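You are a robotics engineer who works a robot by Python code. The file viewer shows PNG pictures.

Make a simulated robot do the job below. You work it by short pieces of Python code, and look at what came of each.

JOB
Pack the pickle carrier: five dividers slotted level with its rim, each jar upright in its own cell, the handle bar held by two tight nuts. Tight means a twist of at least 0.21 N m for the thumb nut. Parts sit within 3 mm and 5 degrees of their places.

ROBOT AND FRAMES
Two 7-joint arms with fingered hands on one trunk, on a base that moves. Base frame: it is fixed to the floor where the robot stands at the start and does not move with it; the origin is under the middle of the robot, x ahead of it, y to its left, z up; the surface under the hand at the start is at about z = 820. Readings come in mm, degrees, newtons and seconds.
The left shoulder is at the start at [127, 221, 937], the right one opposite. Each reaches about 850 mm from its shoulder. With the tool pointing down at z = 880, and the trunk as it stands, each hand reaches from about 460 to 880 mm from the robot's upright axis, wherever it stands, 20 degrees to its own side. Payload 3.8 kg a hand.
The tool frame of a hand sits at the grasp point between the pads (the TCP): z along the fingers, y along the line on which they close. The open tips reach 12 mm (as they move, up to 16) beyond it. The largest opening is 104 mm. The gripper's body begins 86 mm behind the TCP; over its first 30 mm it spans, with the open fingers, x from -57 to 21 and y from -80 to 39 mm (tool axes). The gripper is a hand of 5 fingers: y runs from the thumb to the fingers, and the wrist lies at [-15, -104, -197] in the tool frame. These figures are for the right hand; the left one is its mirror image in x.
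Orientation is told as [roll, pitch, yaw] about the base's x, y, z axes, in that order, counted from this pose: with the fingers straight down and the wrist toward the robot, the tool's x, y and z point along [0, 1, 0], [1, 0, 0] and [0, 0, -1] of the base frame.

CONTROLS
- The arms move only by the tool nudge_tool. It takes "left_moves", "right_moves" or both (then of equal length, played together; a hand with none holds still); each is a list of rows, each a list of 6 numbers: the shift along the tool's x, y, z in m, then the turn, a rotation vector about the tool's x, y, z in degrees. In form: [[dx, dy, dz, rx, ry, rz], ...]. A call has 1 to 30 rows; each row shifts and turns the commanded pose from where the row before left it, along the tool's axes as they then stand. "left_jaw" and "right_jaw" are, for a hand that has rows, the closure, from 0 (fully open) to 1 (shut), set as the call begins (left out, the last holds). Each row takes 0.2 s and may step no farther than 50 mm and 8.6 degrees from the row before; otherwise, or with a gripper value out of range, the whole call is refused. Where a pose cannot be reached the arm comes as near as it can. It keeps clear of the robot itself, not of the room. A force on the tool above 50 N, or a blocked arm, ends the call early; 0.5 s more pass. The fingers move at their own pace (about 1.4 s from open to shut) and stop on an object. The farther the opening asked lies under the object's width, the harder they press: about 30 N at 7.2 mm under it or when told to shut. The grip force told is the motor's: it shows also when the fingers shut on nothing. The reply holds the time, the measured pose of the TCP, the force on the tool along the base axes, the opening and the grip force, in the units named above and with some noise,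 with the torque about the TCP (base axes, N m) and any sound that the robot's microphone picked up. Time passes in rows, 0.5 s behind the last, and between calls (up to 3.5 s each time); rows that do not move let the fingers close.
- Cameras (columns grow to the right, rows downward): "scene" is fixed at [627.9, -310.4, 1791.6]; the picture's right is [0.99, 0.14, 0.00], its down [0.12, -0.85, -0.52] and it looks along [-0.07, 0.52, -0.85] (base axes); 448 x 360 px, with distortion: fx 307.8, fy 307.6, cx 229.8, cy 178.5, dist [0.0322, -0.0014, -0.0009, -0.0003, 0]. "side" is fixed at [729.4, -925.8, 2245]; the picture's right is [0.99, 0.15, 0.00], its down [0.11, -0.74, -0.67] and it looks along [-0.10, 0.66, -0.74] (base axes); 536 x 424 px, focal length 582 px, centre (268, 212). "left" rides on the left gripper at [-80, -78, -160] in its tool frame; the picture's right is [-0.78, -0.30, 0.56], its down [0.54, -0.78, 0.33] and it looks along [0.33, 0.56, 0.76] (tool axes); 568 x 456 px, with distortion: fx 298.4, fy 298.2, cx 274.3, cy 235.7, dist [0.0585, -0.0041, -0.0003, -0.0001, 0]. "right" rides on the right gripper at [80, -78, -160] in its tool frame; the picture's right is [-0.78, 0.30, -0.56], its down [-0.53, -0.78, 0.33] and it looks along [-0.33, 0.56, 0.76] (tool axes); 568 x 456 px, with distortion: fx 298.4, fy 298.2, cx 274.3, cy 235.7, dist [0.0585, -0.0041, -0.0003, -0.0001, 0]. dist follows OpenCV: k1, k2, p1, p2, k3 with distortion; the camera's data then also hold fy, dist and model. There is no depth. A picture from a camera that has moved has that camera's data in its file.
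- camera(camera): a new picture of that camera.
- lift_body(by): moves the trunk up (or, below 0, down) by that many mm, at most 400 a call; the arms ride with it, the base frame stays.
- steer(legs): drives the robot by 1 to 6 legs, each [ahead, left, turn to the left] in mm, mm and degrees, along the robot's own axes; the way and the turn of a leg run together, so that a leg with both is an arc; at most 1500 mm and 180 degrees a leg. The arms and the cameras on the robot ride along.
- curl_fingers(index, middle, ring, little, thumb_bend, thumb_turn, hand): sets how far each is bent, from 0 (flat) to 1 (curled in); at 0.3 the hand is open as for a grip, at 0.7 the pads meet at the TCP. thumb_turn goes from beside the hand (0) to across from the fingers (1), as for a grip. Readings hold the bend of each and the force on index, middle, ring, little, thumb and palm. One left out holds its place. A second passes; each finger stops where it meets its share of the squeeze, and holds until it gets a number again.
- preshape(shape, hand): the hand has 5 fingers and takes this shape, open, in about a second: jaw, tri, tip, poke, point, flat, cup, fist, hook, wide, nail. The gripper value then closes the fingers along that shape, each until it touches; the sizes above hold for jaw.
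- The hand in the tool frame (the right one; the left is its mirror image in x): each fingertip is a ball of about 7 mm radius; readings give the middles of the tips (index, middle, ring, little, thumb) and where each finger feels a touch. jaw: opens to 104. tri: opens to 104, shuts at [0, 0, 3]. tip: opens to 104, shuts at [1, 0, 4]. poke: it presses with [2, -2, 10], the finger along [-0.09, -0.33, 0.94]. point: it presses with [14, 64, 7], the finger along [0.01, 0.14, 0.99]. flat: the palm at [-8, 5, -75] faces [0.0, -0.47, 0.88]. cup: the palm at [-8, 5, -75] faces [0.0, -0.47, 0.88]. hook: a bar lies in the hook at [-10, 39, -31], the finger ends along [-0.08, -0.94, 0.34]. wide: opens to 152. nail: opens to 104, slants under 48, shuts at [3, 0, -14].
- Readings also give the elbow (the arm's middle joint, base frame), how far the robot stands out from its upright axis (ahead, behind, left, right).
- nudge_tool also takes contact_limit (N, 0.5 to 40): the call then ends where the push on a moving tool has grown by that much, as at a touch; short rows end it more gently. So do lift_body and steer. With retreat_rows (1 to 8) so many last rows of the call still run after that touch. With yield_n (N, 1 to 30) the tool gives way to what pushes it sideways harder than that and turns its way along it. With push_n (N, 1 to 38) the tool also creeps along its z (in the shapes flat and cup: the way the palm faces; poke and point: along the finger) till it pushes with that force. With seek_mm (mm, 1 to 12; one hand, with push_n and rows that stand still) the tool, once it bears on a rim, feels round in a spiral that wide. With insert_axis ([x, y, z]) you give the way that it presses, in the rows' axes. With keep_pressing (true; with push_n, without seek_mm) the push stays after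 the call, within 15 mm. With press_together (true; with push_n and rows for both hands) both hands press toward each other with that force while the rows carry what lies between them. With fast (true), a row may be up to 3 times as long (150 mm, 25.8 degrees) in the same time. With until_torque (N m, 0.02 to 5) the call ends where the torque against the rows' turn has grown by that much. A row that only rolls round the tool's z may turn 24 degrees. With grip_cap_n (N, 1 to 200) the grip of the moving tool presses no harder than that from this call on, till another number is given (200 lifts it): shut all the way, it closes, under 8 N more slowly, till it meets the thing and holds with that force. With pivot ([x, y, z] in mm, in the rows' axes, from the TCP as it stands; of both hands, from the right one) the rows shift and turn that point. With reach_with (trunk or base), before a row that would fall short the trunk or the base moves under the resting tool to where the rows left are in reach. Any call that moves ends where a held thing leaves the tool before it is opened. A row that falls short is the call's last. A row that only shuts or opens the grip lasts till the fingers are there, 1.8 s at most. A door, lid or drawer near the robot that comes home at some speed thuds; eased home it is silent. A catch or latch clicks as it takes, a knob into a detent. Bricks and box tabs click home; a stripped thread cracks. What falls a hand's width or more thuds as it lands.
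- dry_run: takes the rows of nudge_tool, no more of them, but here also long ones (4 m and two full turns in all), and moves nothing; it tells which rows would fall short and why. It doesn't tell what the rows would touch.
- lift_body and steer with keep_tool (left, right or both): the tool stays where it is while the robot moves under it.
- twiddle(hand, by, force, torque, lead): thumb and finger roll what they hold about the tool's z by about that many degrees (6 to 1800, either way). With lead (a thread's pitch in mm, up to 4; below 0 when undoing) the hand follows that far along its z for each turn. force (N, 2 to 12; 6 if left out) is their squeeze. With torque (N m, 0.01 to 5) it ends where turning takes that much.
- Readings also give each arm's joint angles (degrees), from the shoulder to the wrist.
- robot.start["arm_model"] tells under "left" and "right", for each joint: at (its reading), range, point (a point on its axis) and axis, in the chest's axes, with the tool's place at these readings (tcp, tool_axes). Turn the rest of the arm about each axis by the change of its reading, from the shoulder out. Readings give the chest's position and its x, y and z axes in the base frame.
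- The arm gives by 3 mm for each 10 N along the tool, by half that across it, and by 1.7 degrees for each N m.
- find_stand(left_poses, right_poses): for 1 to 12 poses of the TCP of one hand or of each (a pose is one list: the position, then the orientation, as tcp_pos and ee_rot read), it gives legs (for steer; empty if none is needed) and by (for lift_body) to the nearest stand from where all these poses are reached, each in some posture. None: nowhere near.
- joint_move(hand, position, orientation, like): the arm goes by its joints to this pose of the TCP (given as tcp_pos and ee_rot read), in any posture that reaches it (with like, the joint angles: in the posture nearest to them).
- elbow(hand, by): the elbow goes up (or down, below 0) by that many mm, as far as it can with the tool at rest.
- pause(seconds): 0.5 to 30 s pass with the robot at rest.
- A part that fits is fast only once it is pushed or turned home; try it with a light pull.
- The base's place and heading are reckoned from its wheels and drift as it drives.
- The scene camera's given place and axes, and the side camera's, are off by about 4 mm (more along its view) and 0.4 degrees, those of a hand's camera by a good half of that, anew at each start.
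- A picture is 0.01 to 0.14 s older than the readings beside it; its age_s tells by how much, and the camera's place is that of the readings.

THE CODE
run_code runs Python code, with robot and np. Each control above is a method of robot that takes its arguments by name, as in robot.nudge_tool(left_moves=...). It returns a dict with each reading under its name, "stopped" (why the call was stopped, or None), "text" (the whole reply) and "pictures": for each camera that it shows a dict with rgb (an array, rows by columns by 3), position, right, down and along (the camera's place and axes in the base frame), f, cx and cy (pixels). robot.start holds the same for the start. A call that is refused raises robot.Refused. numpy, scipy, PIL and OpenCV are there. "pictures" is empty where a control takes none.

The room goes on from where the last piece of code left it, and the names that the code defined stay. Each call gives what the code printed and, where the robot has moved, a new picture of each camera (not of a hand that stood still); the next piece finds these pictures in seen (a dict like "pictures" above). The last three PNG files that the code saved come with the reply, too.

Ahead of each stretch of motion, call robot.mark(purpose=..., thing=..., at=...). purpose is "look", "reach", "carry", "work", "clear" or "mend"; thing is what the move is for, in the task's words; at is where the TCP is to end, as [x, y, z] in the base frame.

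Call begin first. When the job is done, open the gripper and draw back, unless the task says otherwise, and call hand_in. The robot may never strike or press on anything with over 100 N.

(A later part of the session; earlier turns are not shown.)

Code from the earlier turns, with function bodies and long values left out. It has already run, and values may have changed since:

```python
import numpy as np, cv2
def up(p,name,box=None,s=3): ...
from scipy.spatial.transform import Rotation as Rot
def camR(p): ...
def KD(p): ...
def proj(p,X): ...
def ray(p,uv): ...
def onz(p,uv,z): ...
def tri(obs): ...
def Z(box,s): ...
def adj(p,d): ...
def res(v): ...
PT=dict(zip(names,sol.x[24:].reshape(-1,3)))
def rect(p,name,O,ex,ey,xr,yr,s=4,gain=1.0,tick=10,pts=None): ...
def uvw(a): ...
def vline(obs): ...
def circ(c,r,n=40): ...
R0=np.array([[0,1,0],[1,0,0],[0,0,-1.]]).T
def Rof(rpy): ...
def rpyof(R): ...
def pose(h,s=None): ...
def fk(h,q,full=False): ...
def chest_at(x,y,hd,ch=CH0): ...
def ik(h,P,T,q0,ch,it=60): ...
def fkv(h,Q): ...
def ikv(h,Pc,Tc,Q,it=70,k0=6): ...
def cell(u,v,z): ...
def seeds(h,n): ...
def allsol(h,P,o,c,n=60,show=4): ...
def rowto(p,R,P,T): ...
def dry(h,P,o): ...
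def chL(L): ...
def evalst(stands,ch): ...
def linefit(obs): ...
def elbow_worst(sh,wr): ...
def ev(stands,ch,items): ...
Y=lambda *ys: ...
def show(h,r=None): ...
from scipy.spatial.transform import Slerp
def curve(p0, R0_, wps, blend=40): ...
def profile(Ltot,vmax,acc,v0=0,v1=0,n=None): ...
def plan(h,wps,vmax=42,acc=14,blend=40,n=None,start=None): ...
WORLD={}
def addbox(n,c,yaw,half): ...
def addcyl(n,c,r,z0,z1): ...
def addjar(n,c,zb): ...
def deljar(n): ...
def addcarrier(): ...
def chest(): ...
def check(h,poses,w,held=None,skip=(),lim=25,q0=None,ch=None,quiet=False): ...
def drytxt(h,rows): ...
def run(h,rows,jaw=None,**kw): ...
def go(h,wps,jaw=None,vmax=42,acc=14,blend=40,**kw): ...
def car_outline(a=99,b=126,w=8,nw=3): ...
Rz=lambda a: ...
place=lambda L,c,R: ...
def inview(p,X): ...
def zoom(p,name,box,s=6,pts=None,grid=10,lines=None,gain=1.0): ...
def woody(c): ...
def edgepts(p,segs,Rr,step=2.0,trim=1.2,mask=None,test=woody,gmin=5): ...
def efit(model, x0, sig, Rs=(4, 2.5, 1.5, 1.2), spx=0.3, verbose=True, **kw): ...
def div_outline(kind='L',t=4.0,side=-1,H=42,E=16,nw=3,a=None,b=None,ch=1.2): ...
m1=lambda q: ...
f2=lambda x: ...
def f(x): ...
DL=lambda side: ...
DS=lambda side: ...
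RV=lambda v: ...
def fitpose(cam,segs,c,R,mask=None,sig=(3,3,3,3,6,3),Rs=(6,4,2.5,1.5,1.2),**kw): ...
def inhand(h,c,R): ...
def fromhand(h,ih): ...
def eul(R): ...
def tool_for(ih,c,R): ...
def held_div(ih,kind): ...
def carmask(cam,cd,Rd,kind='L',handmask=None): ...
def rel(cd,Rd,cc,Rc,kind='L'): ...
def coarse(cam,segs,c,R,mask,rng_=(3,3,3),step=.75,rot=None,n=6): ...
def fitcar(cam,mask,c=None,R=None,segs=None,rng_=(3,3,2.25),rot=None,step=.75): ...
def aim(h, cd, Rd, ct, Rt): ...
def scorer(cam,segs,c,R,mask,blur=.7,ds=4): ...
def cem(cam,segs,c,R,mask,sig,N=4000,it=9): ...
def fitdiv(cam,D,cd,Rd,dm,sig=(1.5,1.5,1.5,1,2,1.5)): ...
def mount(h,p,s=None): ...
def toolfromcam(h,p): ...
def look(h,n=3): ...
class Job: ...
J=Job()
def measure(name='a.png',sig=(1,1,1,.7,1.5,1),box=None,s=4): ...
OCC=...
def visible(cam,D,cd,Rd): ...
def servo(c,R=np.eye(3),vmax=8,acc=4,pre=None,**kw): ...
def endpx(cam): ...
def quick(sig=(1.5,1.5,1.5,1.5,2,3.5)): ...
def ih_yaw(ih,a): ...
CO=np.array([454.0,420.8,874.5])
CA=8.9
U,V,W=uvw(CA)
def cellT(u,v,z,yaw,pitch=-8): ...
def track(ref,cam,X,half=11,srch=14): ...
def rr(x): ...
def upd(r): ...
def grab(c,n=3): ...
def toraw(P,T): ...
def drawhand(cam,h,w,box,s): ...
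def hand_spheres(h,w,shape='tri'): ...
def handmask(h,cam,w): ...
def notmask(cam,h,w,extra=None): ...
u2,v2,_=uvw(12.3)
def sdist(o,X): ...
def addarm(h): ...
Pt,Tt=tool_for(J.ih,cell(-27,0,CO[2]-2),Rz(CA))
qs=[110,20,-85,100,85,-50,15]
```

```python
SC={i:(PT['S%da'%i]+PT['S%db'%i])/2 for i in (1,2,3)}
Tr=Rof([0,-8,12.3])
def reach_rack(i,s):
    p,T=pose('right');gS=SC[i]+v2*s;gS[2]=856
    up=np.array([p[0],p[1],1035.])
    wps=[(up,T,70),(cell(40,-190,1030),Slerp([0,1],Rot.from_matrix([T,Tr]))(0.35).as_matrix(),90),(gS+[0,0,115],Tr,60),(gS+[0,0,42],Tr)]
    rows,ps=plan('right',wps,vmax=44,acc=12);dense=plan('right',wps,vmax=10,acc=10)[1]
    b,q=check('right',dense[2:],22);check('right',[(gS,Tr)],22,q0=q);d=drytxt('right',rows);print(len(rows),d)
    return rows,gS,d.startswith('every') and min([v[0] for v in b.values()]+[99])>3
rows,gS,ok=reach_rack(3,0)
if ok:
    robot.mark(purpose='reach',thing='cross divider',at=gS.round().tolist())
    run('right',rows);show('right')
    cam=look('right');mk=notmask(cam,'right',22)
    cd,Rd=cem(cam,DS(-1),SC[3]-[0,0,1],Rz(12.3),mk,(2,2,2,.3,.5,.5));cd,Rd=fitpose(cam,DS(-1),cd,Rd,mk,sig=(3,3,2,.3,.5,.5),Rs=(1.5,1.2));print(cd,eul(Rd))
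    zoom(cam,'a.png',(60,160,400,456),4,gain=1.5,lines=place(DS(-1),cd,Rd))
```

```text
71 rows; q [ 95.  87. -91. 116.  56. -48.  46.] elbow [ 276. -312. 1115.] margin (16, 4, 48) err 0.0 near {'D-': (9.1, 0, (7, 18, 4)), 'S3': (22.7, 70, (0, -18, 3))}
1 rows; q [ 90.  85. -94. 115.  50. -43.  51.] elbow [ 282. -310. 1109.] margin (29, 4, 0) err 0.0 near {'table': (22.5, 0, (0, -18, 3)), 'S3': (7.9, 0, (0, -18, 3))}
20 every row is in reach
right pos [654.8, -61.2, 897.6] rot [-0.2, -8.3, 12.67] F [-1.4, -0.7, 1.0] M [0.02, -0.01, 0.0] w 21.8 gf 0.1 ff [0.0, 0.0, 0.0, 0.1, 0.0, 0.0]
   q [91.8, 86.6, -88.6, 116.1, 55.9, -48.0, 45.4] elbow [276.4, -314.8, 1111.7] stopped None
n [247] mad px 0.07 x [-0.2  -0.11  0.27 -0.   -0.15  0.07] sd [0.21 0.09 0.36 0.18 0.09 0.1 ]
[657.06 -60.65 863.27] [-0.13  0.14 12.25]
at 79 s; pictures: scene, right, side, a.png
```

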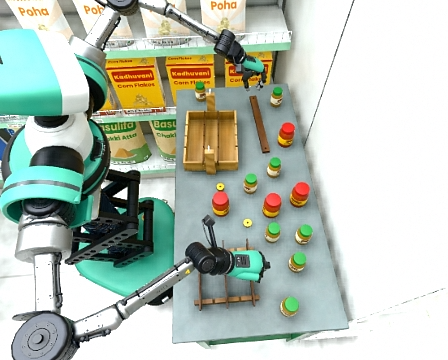

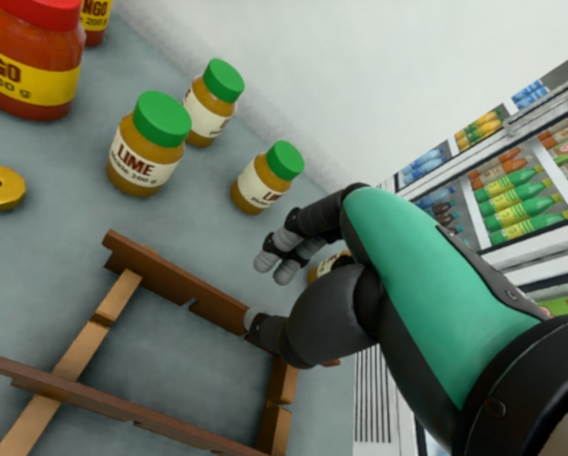

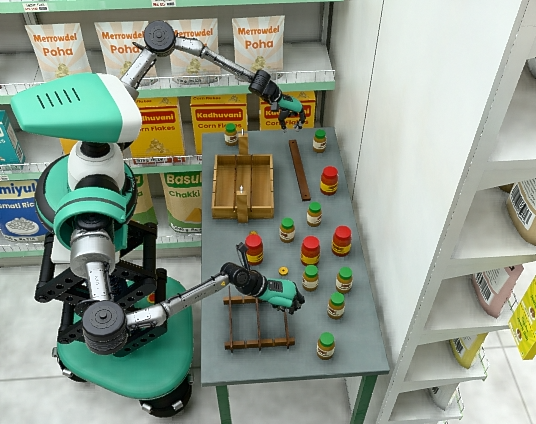

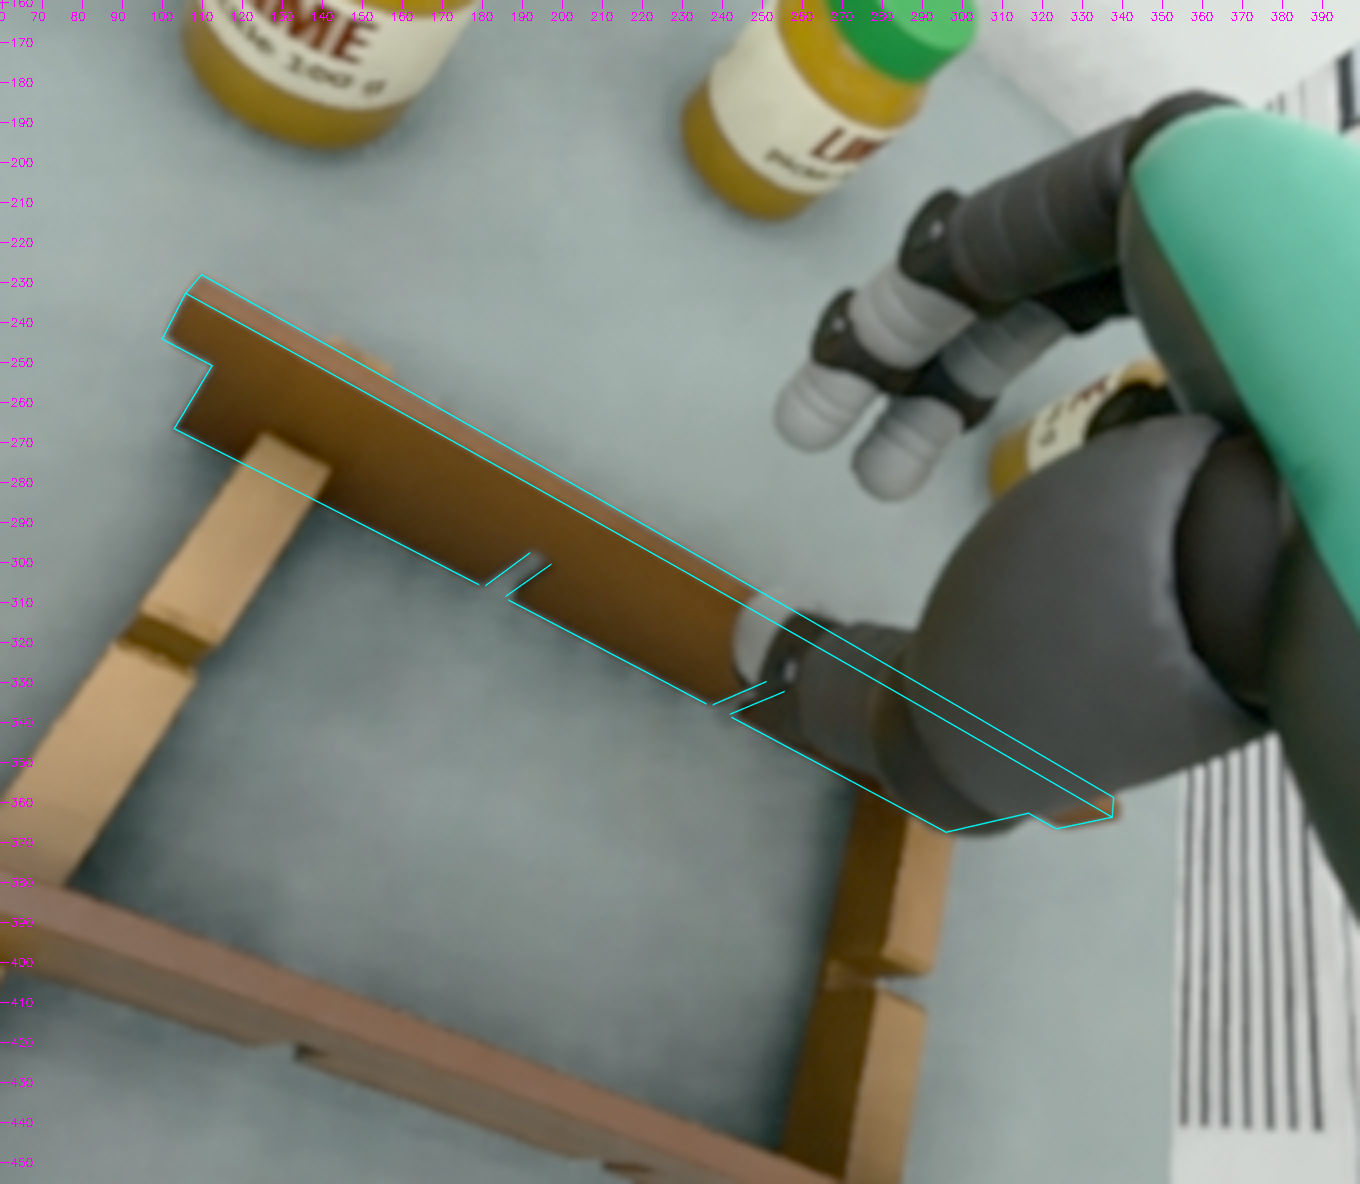

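```python
def grip_short(cd,Rd,s):
    gS=cd+Rd@[-.5,s,-9];Tq=Rz(eul(Rd)[2])@Rof([0,-8,0])
    r=go('right',[(gS,Tq)],vmax=16,acc=8);show('right')
    run('right',[[0]*6],jaw=1.0);upd(robot.curl_fingers(ring=1.0,hand='right'));show('right')
    cam=look('right');mk=notmask(cam,'right',2)
    cd,Rd=cem(cam,DS(-1),cd,Rd,mk,(1.5,1.5,1.5,1,2,1));cd,Rd=fitpose(cam,DS(-1),cd,Rd,mk,sig=(2,2,2,2,2,2),Rs=(1.5,1.2));print(cd,eul(Rd))
    zoom(cam,'a.png',(0,100,320,400),4,gain=1.5,lines=place(DS(-1),cd,Rd))
    J.kind='S';J.ih=inhand('right',cd,Rd);print(J.ih[0],eul(R0@J.ih[1]))
R90=Rz(90)
def carry_short(v):
    Pt,Tt=tool_for(J.ih,J.cc+J.Rc@[0,v,-1.8],Rz(CA+90));p,T=pose('right');Ph=Pt+[0,0,43.3+10]
    sl=Slerp([0,1],Rot.from_matrix([T,Tt]))
    wps=[(p+[0,0,125],T,60),(cell(45,-170,1045),sl(.8).as_matrix(),70),(np.array([Ph[0],Ph[1],1020]),Tt,60),(Ph,Tt)]
    if v<-30: wps=[(p+[0,0,125],T,60),(cell(70,-190,1050),sl(.8).as_matrix(),60),(np.array([Ph[0],Ph[1],1045]),Tt,40),(Ph,Tt)]
    rows,ps=plan('right',wps,vmax=42,acc=8);dense=plan('right',wps,vmax=10,acc=10)[1]
    b,q=check('right',dense[3:],2,held_div(J.ih,'S'));check('right',[(Pt,Tt)],22,q0=q);d=drytxt('right',rows);print(len(rows),d,Pt,rpyof(Tt))
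    return rows,Pt,d.startswith('every') and min([v[0] for v in b.values()]+[99])>6
grip_short(cd,Rd,0);WORLD.pop('S3')
rows,Pt,ok=carry_short(54)
```

```text
right pos [657.0, -60.5, 855.8] rot [0.4, -8.2, 12.17] F [0.3, 0.4, 0.2] M [-0.03, 0.02, 0.0] w 21.8 gf 0.1 ff [0.1, 0.0, 0.0, 0.1, 0.0, 0.1]
   q [87.2, 84.9, -90.9, 114.0, 49.5, -43.0, 50.7] elbow [284.7, -308.7, 1106.8] stopped None
right pos [655.9, -61.3, 855.3] rot [0.4, -8.2, 12.17] F [-1.8, -0.6, -0.3] M [0.02, 0.06, 0.01] w 0.0 gf 27.4 ff [14.5, 12.6, 0.1, 0.0, 29.3, 0.0]
   q [87.2, 84.9, -90.9, 114.1, 49.5, -43.0, 50.7] elbow [284.7, -308.7, 1106.8] stopped None
n [236] mad px 0.07 x [-0.16 -0.31  0.12  0.53 -0.03  0.36] sd [0.23 0.09 0.26 0.18 0.11 0.15]
[657.88 -59.64 862.87] [ 0.08  4.35 12.49]
[-0.3   3.74 -8.76] [-0.27 12.41  0.33]
79 rows; q [ 88.  10. -82.  84.  90. -46. -15.] elbow [ 439.    6. 1065.] margin (24, 4, 26) err 0.0 near {'stud-1': (23.5, 49, (39, -5, 31)), 'wu1': (7.9, 78, (-89, -4, 30)), 'wu-1': (7.3, 78, (87, -5, 31)), 'D+': (7.1, 78, (-27, -4, 31)), 'D-': (8.1, 78, (26, -5, 31))}
1 rows; q [ 84.  10. -85.  82.  88. -42. -18.] elbow [ 433.    7. 1040.] margin (33, 2, 0) err 0.0 near {'stud-1': (11.5, 0, 'arm'), 'D+': (6.5, 0, (-28, 22, -24)), 'D-': (8.1, 0, (8, 26, -6))}
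25 every row is in reach [444.33 472.5  861.96] [  0.35 -12.41  98.51]
at 83 s; pictures: scene, right, side, a.png
```

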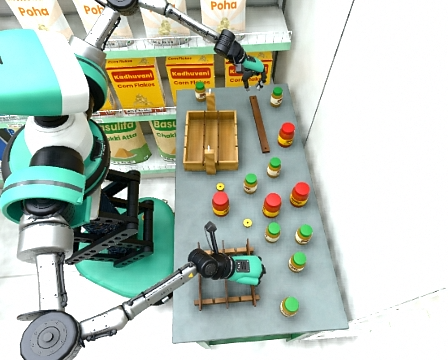

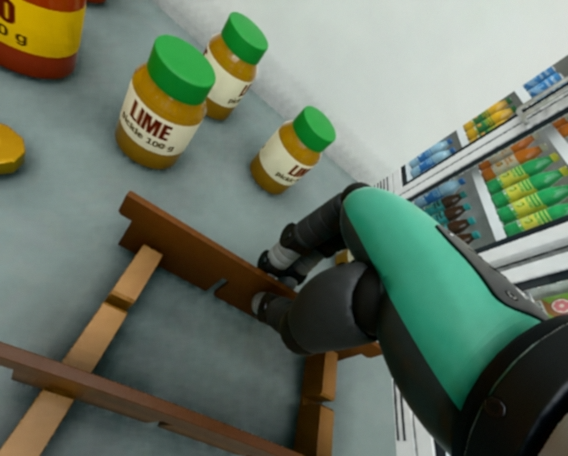

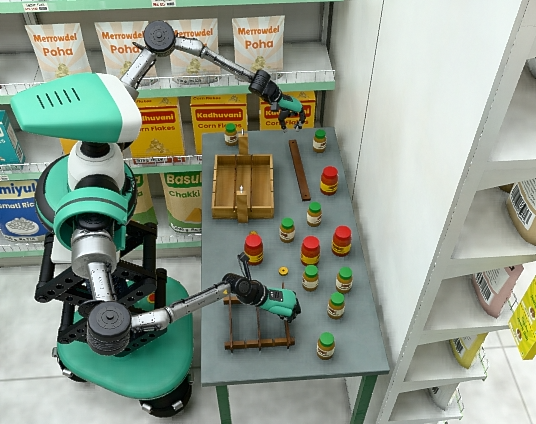

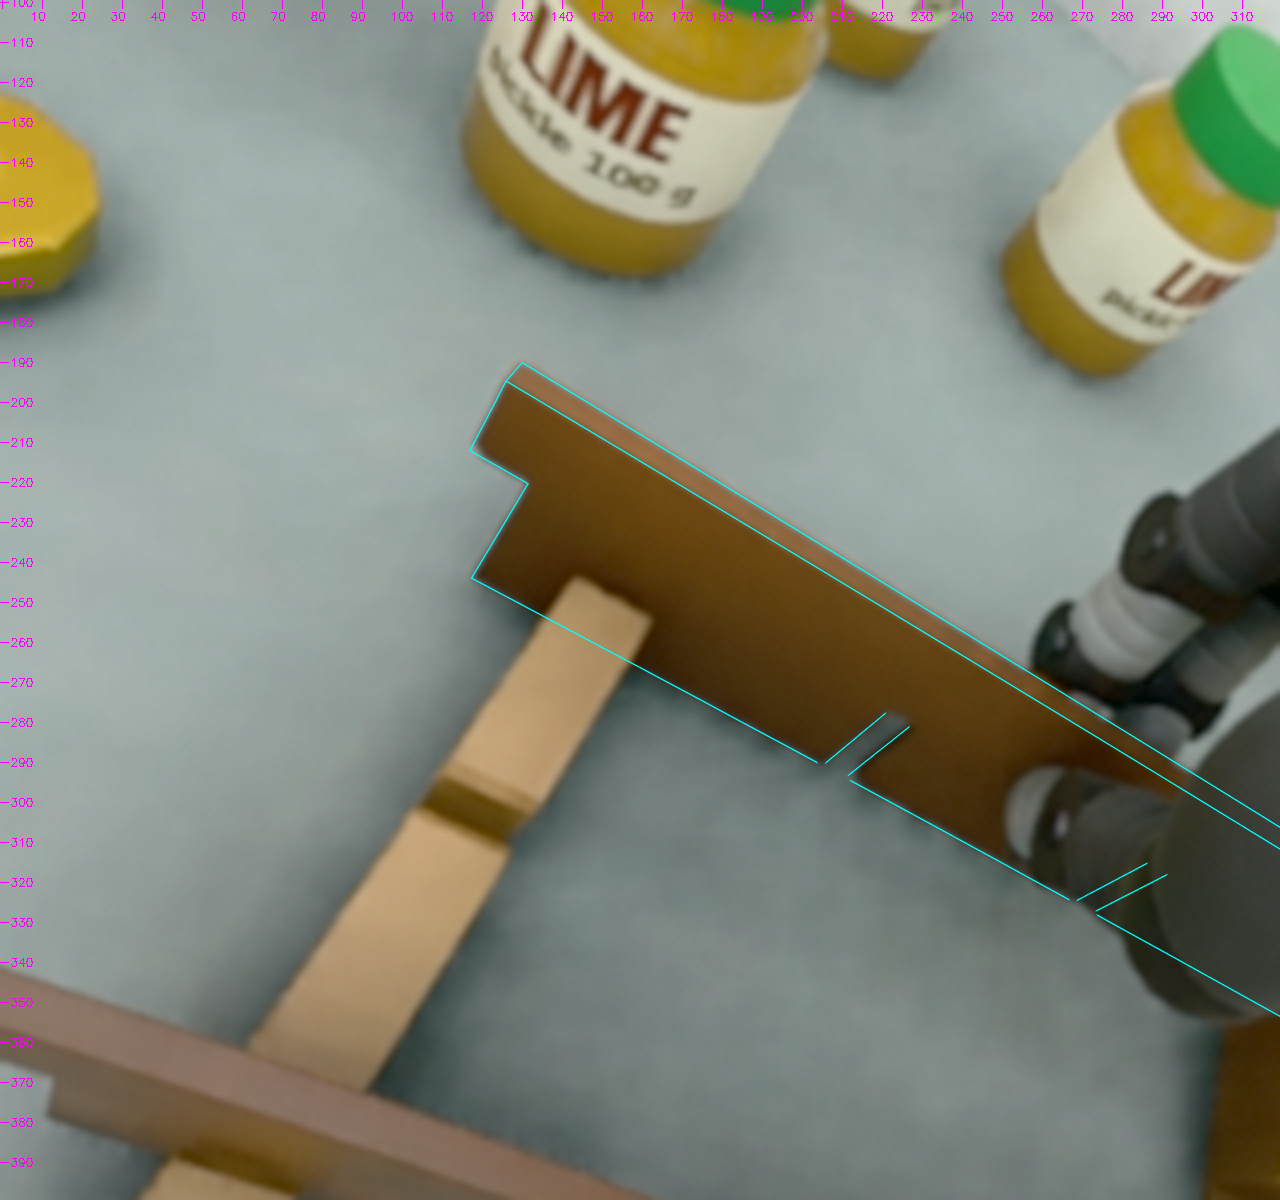

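```python
def carry_short(v):
    Pt,Tt=tool_for(J.ih,J.cc+J.Rc@[0,v,-1.8],Rz(CA+90));p,T=pose('right');Ph=Pt+[0,0,43.3+10]
    sl=Slerp([0,1],Rot.from_matrix([T,Tt]));upv=fromhand('right',J.ih)[1][:,2]*.6+W*.4
    wps=[(p+upv*125,T,60),(cell(45,-170,1045),sl(.8).as_matrix(),70),(np.array([Ph[0],Ph[1],1020]),Tt,60),(Ph,Tt)]
    if v<-30: wps=[(p+upv*125,T,60),(cell(70,-190,1055),sl(.8).as_matrix(),60),(np.array([Ph[0],Ph[1],1050]),Tt,40),(Ph,Tt)]
    rows,ps=plan('right',wps,vmax=42,acc=8);dense=plan('right',wps,vmax=10,acc=10)[1]
    b,q=check('right',dense[3:],2,held_div(J.ih,'S'));check('right',[(Pt,Tt)],22,q0=q);d=drytxt('right',rows);print(len(rows),d,Pt,rpyof(Tt))
    return rows,Pt,d.startswith('every') and min([v[0] for v in b.values()]+[99])>6
def rel(cd,Rd,cc,Rc,kind='L'):
    a=122 if kind=='L' else 95
    c=Rc.T@(cd-cc);R=Rc.T@Rd;Rr=R if kind=='L' else R90.T@R
    print('divider in carrier: c',c,'rot',eul(Rr),'ears',c+R@[0,-a,-16.2],c+R@[0,a,-16.2]);return c,R
OCC+=[([27*s,0,-23.5],[2,125,21.7]) for s in (1,-1)]
rows,Pt,ok=carry_short(54)
if ok:
    robot.mark(purpose='carry',thing='cross divider',at=Pt.round().tolist())
    run('right',rows);show('right');measure(sig=(1.5,1.5,1.5,1.5,3,3),box=(0,90,400,456),s=3)
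```

```text
79 rows; q [ 88.  10. -82.  84.  90. -46. -15.] elbow [ 439.    6. 1065.] margin (25, 4, 28) err 0.0 near {'stud-1': (23.5, 49, (39, -5, 31)), 'wu1': (7.9, 78, (-89, -4, 30)), 'wu-1': (7.3, 78, (87, -5, 31)), 'D+': (7.1, 78, (-27, -4, 31)), 'D-': (8.1, 78, (26, -5, 31))}
1 rows; q [ 84.  10. -85.  82.  88. -42. -18.] elbow [ 433.    7. 1040.] margin (33, 2, 0) err 0.0 near {'stud-1': (11.5, 0, 'arm'), 'D+': (6.5, 0, (-28, 22, -24)), 'D-': (8.1, 0, (8, 26, -6))}
25 every row is in reach [444.33 472.5  861.96] [  0.35 -12.41  98.51]
right pos [446.0, 472.2, 914.8] rot [0.6, -12.1, 98.37] F [0.2, -0.2, 0.4] M [0.01, 0.01, -0.02] w 0.0 gf 27.8 ff [14.8, 13.2, 0.0, 0.0, 28.1, 0.0]
   q [94.8, 11.0, -88.9, 84.5, 96.8, -41.6, -15.1] elbow [445.9, 7.3, 1095.5] stopped None
n [237] mad px 0.09 x [-0.78 -0.32  0.99  0.34 -0.43  0.32] sd [0.17 0.1  0.2  0.2  0.09 0.15]
  slip [-0.14 -0.29 -0.77] [-0.21 -1.95 -0.03]
n [359] mad px 0.09 x [ 0.33 -0.36  0.7  -0.29  0.3  -0.01] sd [0.02 0.09 0.13 0.07 0.08 0.02]
  carrier [453.1  421.65 873.66] [-0.13  0.12  9.01]
divider in carrier: c [ 0.69 51.07 52.13] rot [-0.08 -1.74 -0.31] ears [95.71 51.04 36.06] [-94.29  52.09  35.81]
at 88 s; pictures: scene, right, side, a.png
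```

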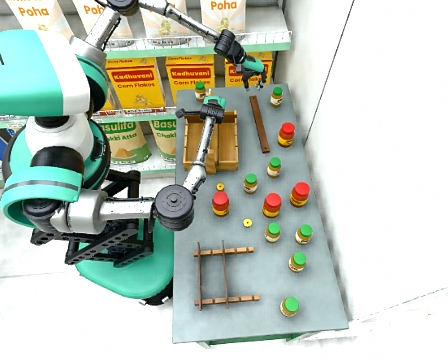

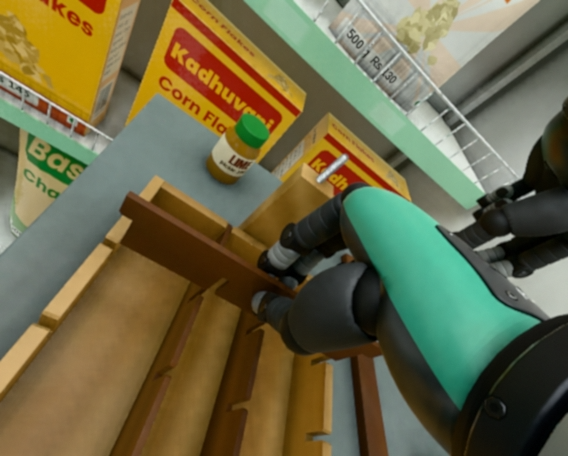

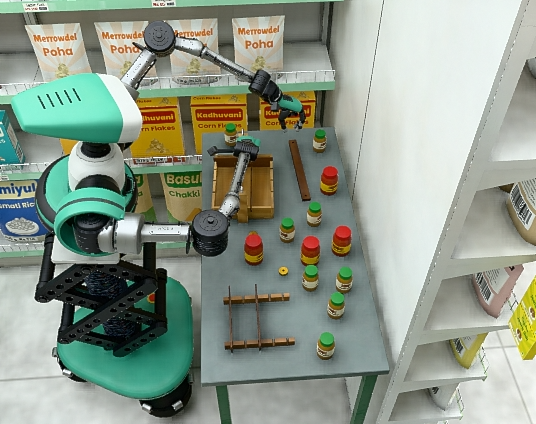

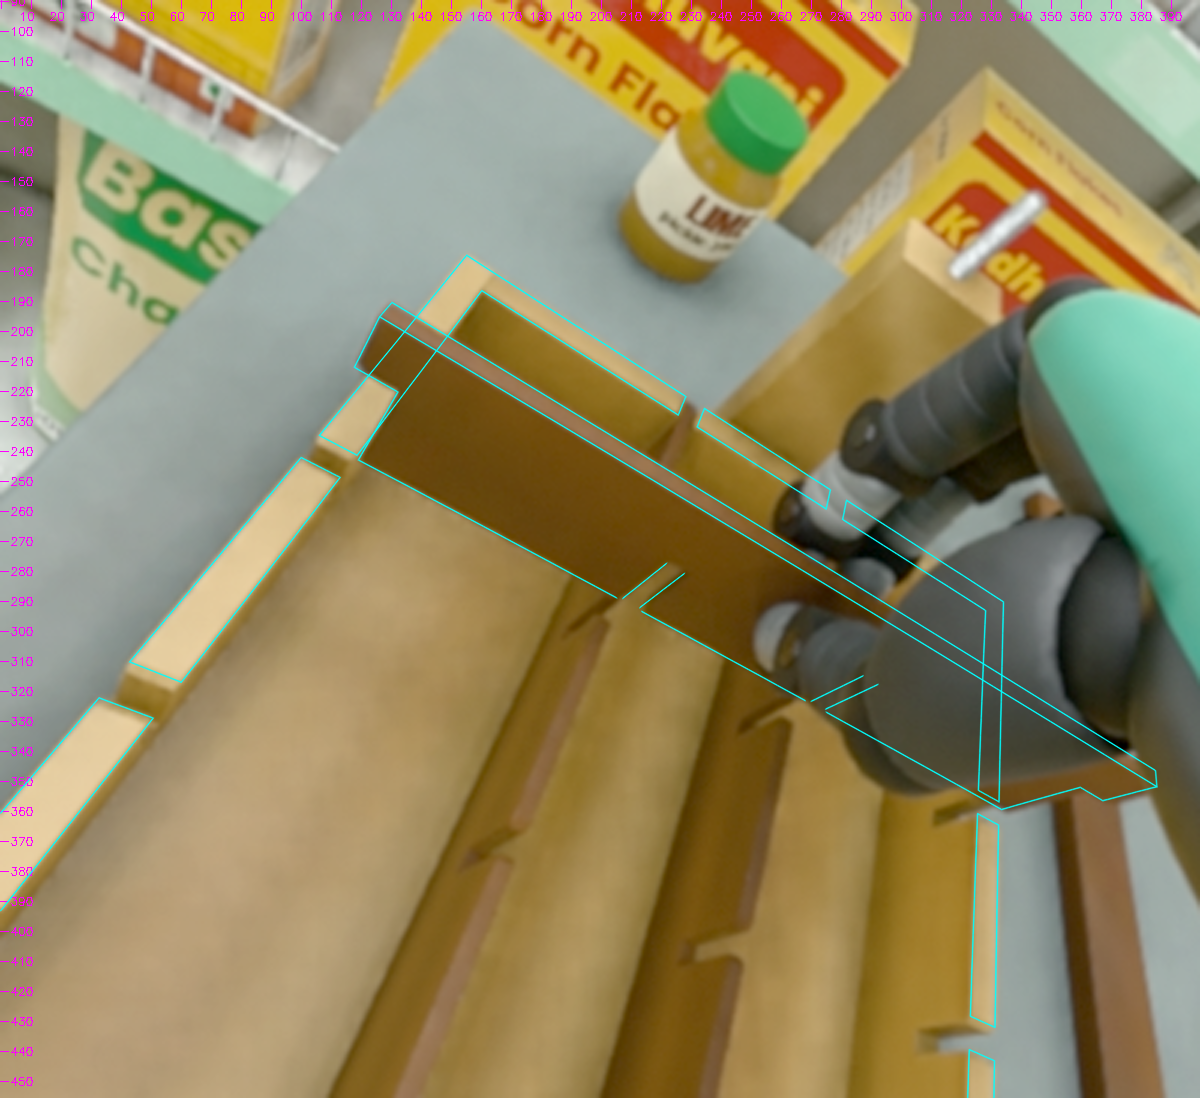

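```python
ms=lambda:measure(sig=(1,1,1,1.5,2,1.5),box=(40,120,400,420),s=3)
servo([0,54,45],R90);ms()
if abs(J.c[0])<1.2 and abs(J.c[1]-54)<1.5:
    servo([0,54,23],R90,pre=[0,54,43.8],vmax=5,acc=3,contact_limit=3);ms()
```

```text
right pos [443.5, 474.0, 909.5] rot [0.7, -10.6, 98.87] F [-0.5, -0.4, -0.3] M [0.0, 0.04, -0.02] w 0.0 gf 28.4 ff [14.8, 13.2, 0.0, 0.0, 28.1, 0.1]
   q [94.7, 9.4, -89.2, 82.7, 97.0, -42.8, -15.8] elbow [444.8, 12.7, 1091.2] stopped None
n [236] mad px 0.09 x [-0.66 -0.31  0.84  0.46 -0.27  0.42] sd [0.19 0.09 0.23 0.18 0.09 0.14]
  slip [ 0.1  -0.13 -0.28] [-0.33  0.02 -0.24]
n [363] mad px 0.10 x [-0.08  0.63 -0.28 -0.   -0.01  0.04] sd [0.02 0.08 0.11 0.06 0.06 0.02]
  carrier [453.09 421.27 873.39] [-0.13  0.11  9.05]
divider in carrier: c [ 0.03 54.15 45.74] rot [-0.34 -0.18 -0.06] ears [95.13 54.1  30.1 ] [-94.87  54.29  28.98]
right pos [444.4, 474.4, 884.9] rot [0.6, -10.6, 98.87] F [-1.1, -0.3, 0.6] M [0.01, -0.03, 0.03] w 0.0 gf 27.9 ff [14.9, 13.3, 0.0, 0.1, 28.1, 0.0]
   q [92.3, 9.2, -90.1, 82.0, 95.7, -41.3, -16.9] elbow [441.5, 12.0, 1079.7] stopped None
n [204] mad px 0.07 x [-0.55  0.54  1.94 -3.94  0.68 -2.15] sd [0.56 0.12 0.72 0.21 0.22 0.16]
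  slip [ 0.17 -0.26 -0.57] [-0.49 -0.18 -0.2 ]
n [383] mad px 0.10 x [-0.13  0.41 -0.24  0.02  0.04  0.05] sd [0.02 0.08 0.1  0.05 0.06 0.02]
  carrier [452.73 422.64 872.14] [-0.11  0.15  9.1 ]
divider in carrier: c [ 0.29 53.68 23.64] rot [-0.95 -0.42 -0.24] ears [95.54 53.4   9.02] [-94.43  54.2    5.86]
at 91 s; pictures: scene, right, side, a.png
```

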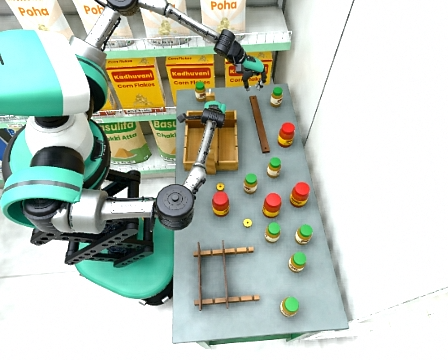

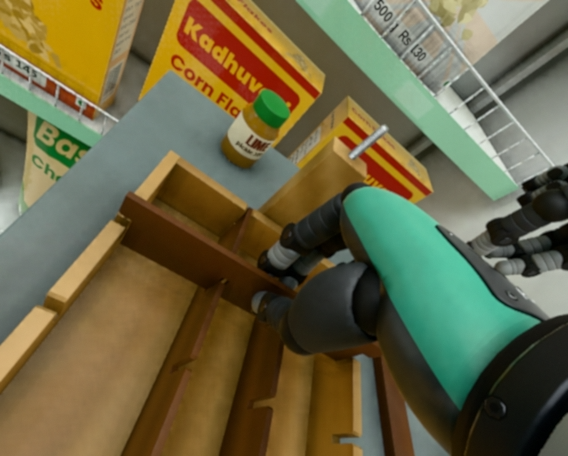

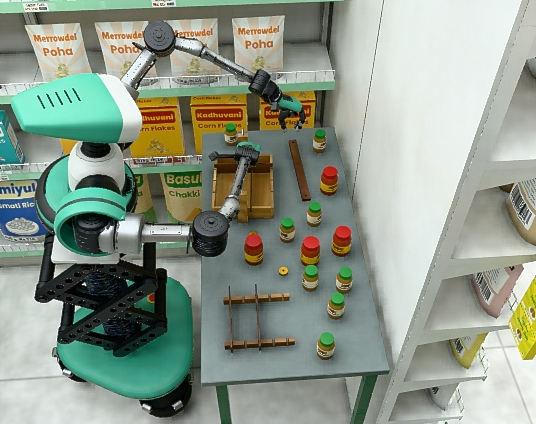

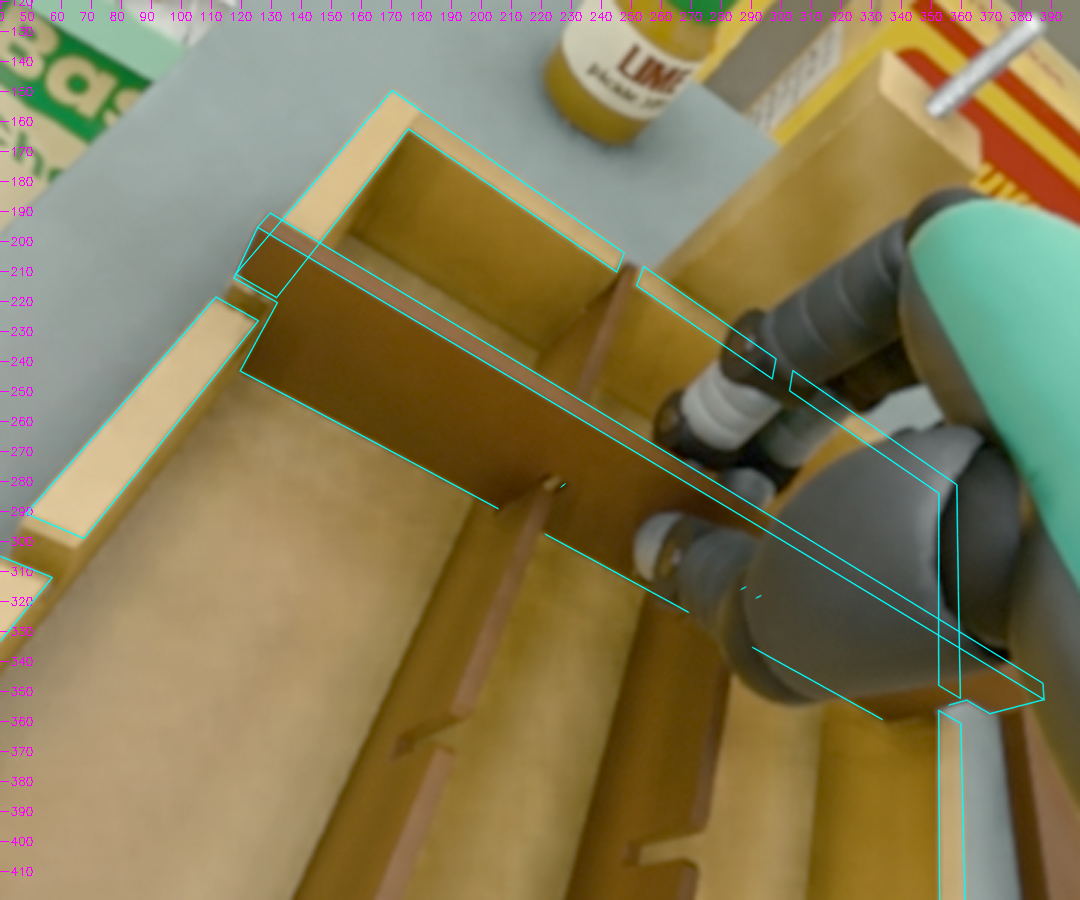

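```python
robot.mark(purpose='work',thing='cross divider',at=Pt.round().tolist())
r=servo([0,54,-1.8],R90@RV([-.4,0,0]),pre=[0,54,20],vmax=4,acc=3,contact_limit=5);ms()
```

```text
right pos [443.9, 474.3, 861.7] rot [1.1, -10.2, 98.87] F [0.0, 3.1, 1.8] M [-0.02, 0.05, 0.0] w 0.0 gf 28.3 ff [15.3, 14.4, 0.0, 0.0, 27.3, 0.0]
   q [90.3, 8.5, -91.8, 80.3, 95.8, -39.6, -18.7] elbow [438.9, 17.5, 1070.3] stopped None
n [179] mad px 0.09 x [-0.17  1.14  0.91 -2.85  0.45 -1.71] sd [0.71 0.28 0.93 0.51 0.24 0.36]
  slip [ 2.05  0.09 -0.13] [ 1.42 -0.17  0.89]
n [409] mad px 0.12 x [-0.07 -0.21 -0.11  0.14 -0.04 -0.1 ] sd [0.02 0.07 0.09 0.05 0.05 0.01]
  carrier [453.69 422.57 873.03] [0.03 0.11 9.01]
divider in carrier: c [-2.35 54.14 -1.8 ] rot [1.01 0.05 0.73] ears [ 92.35  55.33 -19.66] [-97.61  52.9  -16.33]
at 93 s; pictures: scene, right, side, a.png
```

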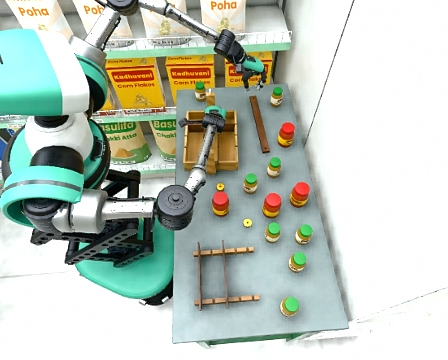

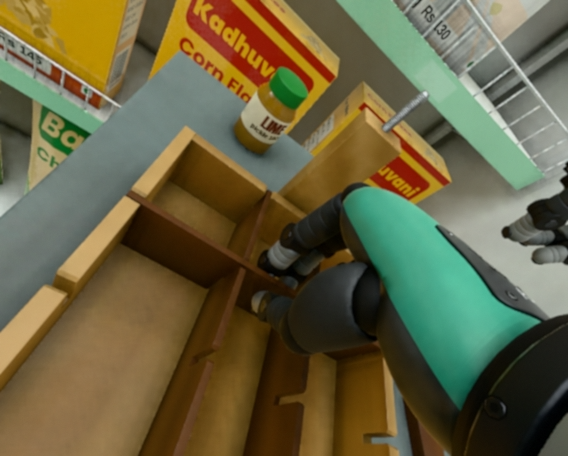

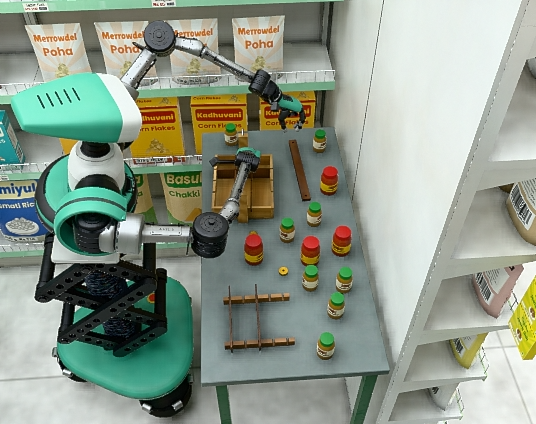

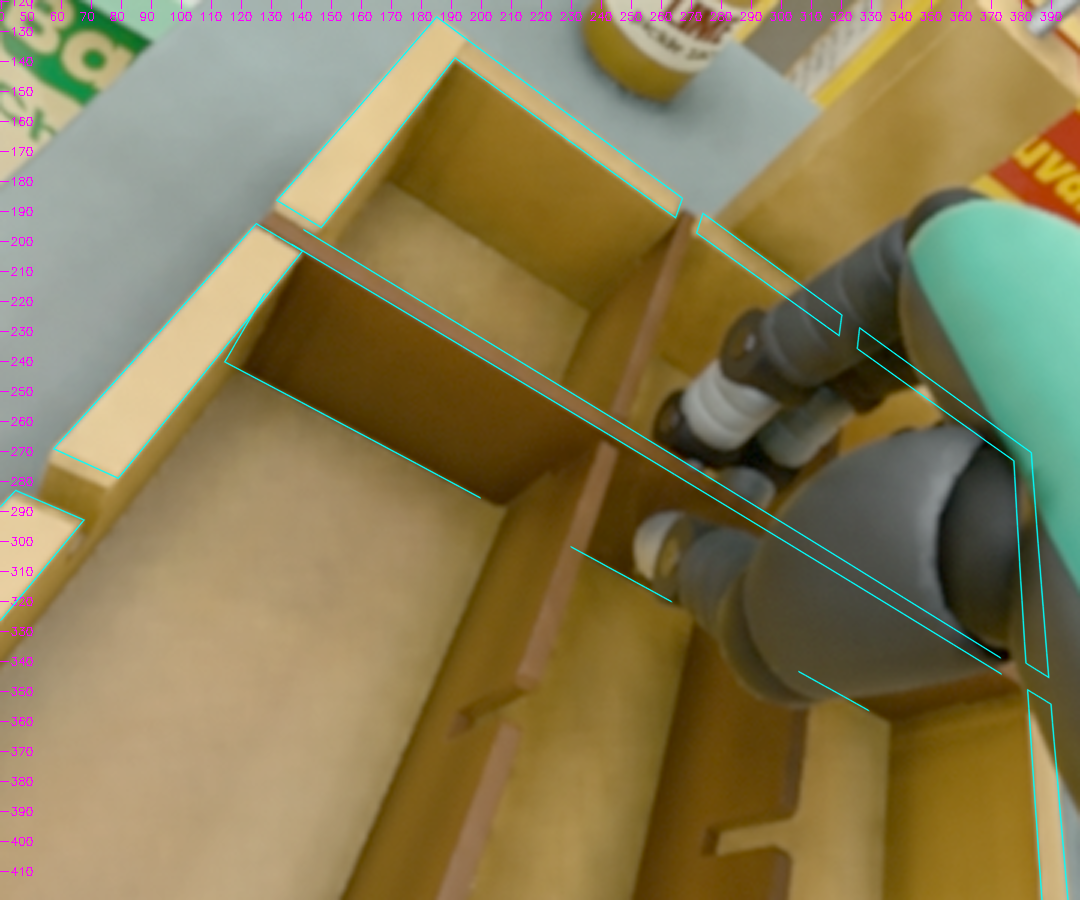

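```python
addbox('X+',cell(0,54,CO[2]-23),CA,[98,2,22]);OCC+=[([0,54,-23.5],[98,2,21.7])]
for u_,v_ in ((0,0),(55,0),(55,-54)):
    print(u_,v_,end=' ');check('right',[(cell(u_,v_,863),Rof([0,-12,CA+90]))]*6,22,q0=qs,lim=30)
for i in (1,2): SC[i]=SC[i]+[2.5,1,-3]
def to_rack(i,s):
    robot.mark(purpose='clear',thing='cross divider',at=(pose('right')[0]+[0,0,130]).round().tolist())
    run('right',[[0]*6],jaw=0.78);look('right',1)
    rows,gS,ok=reach_rack(i,s)
    if not ok: return None,None
    robot.mark(purpose='reach',thing='cross divider',at=gS.round().tolist())
    run('right',rows);show('right')
    cam=look('right');mk=notmask(cam,'right',22)
    cd,Rd=cem(cam,DS(-1),SC[i],Rz(12.3),mk,(2,2,2,.3,.5,.5));cd,Rd=fitpose(cam,DS(-1),cd,Rd,mk,sig=(3,3,2,.3,.5,.5),Rs=(1.5,1.2));print(cd,eul(Rd))
    zoom(cam,'a.png',(0,130,400,456),3,gain=1.5,lines=place(DS(-1),cd,Rd));return cd,Rd
cd,Rd=to_rack(2,-55)
```

```text
0 0 6 rows; q [ 88.  20. -89.  92.  93. -39. -19.] elbow [ 444.  -43. 1059.] margin (43, 2, 0) err 0.0 near {'post-1': (5.6, 5, (-15, -58, -136)), 'stud-1': (-4.9, 5, (-15, -80, -165)), 'table': (28.3, 0, (0, -18, 3)), 'D+': (7.0, 5, (-10, 24, -4)), 'D-': (9.5, 0, (8, 26, -6)), 'X+': (18.0, 5, (-10, 30, -13))}
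55 0 6 rows; q [ 86.  16. -85.  78. 101. -44. -33.] elbow [ 441.  -22. 1051.] margin (39, 2, 5) err 0.0 near {'wu1': (9.5, 5, (-28, 22, -24)), 'post-1': (26.7, 0, (83, -83, -167)), 'stud-1': (17.9, 5, (55, -84, -166)), 'table': (28.3, 0, (0, -18, 3)), 'D+': (10.5, 0, (8, 26, -6)), 'X+': (18.0, 5, (-10, 30, -13))}
55 -54 6 rows; q [ 85.  26. -84.  86. 103. -45. -35.] elbow [ 441.  -72. 1051.] margin (49, 2, 5) err 0.0 near {'wu1': (9.5, 5, (-28, 22, -24)), 'wv-1': (22.6, 5, (0, -28, -34)), 'post-1': (17.6, 5, (-15, -58, -136)), 'stud-1': (26.1, 0, (-15, -58, -136)), 'table': (28.3, 0, (0, -18, 3)), 'D+': (10.5, 5, (8, 26, -6))}
83 rows; q [ 83. 105. -82. 125.  63. -40.  37.] elbow [ 189. -336. 1136.] margin (14, 4, 63) err 0.0 near {'D+': (12.8, 0, (-10, 18, 4)), 'D-': (13.5, 0, (7, 18, 4)), 'X+': (10.7, 0, (0, -18, 3)), 'S2': (21.5, 82, (0, -18, 3))}
1 rows; q [ 80. 103. -87. 123.  54. -35.  43.] elbow [ 199. -335. 1132.] margin (21, 4, 0) err 0.0 near {'table': (22.5, 0, (0, -18, 3)), 'S2': (5.3, 0, (0, -18, 3))}
23 every row is in reach
right pos [597.1, -129.3, 899.0] rot [-0.0, -7.7, 12.97] F [-0.7, 0.3, -0.2] M [-0.01, 0.0, -0.02] w 24.8 gf 0.1 ff [0.0, 0.1, 0.0, 0.1, 0.0, 0.0]
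   q [103.7, 104.2, -100.2, 124.0, 63.3, -44.9, 32.5] elbow [190.7, -336.8, 1112.7] stopped None
n [395] mad px 0.09 x [-0.01  0.01  0.08 -0.03 -0.04 -0.01] sd [0.11 0.14 0.21 0.16 0.05 0.08]
[581.58 -78.17 863.5 ] [ 0.05  0.04 12.5 ]
at 99 s; pictures: scene, right, side, a.png
```

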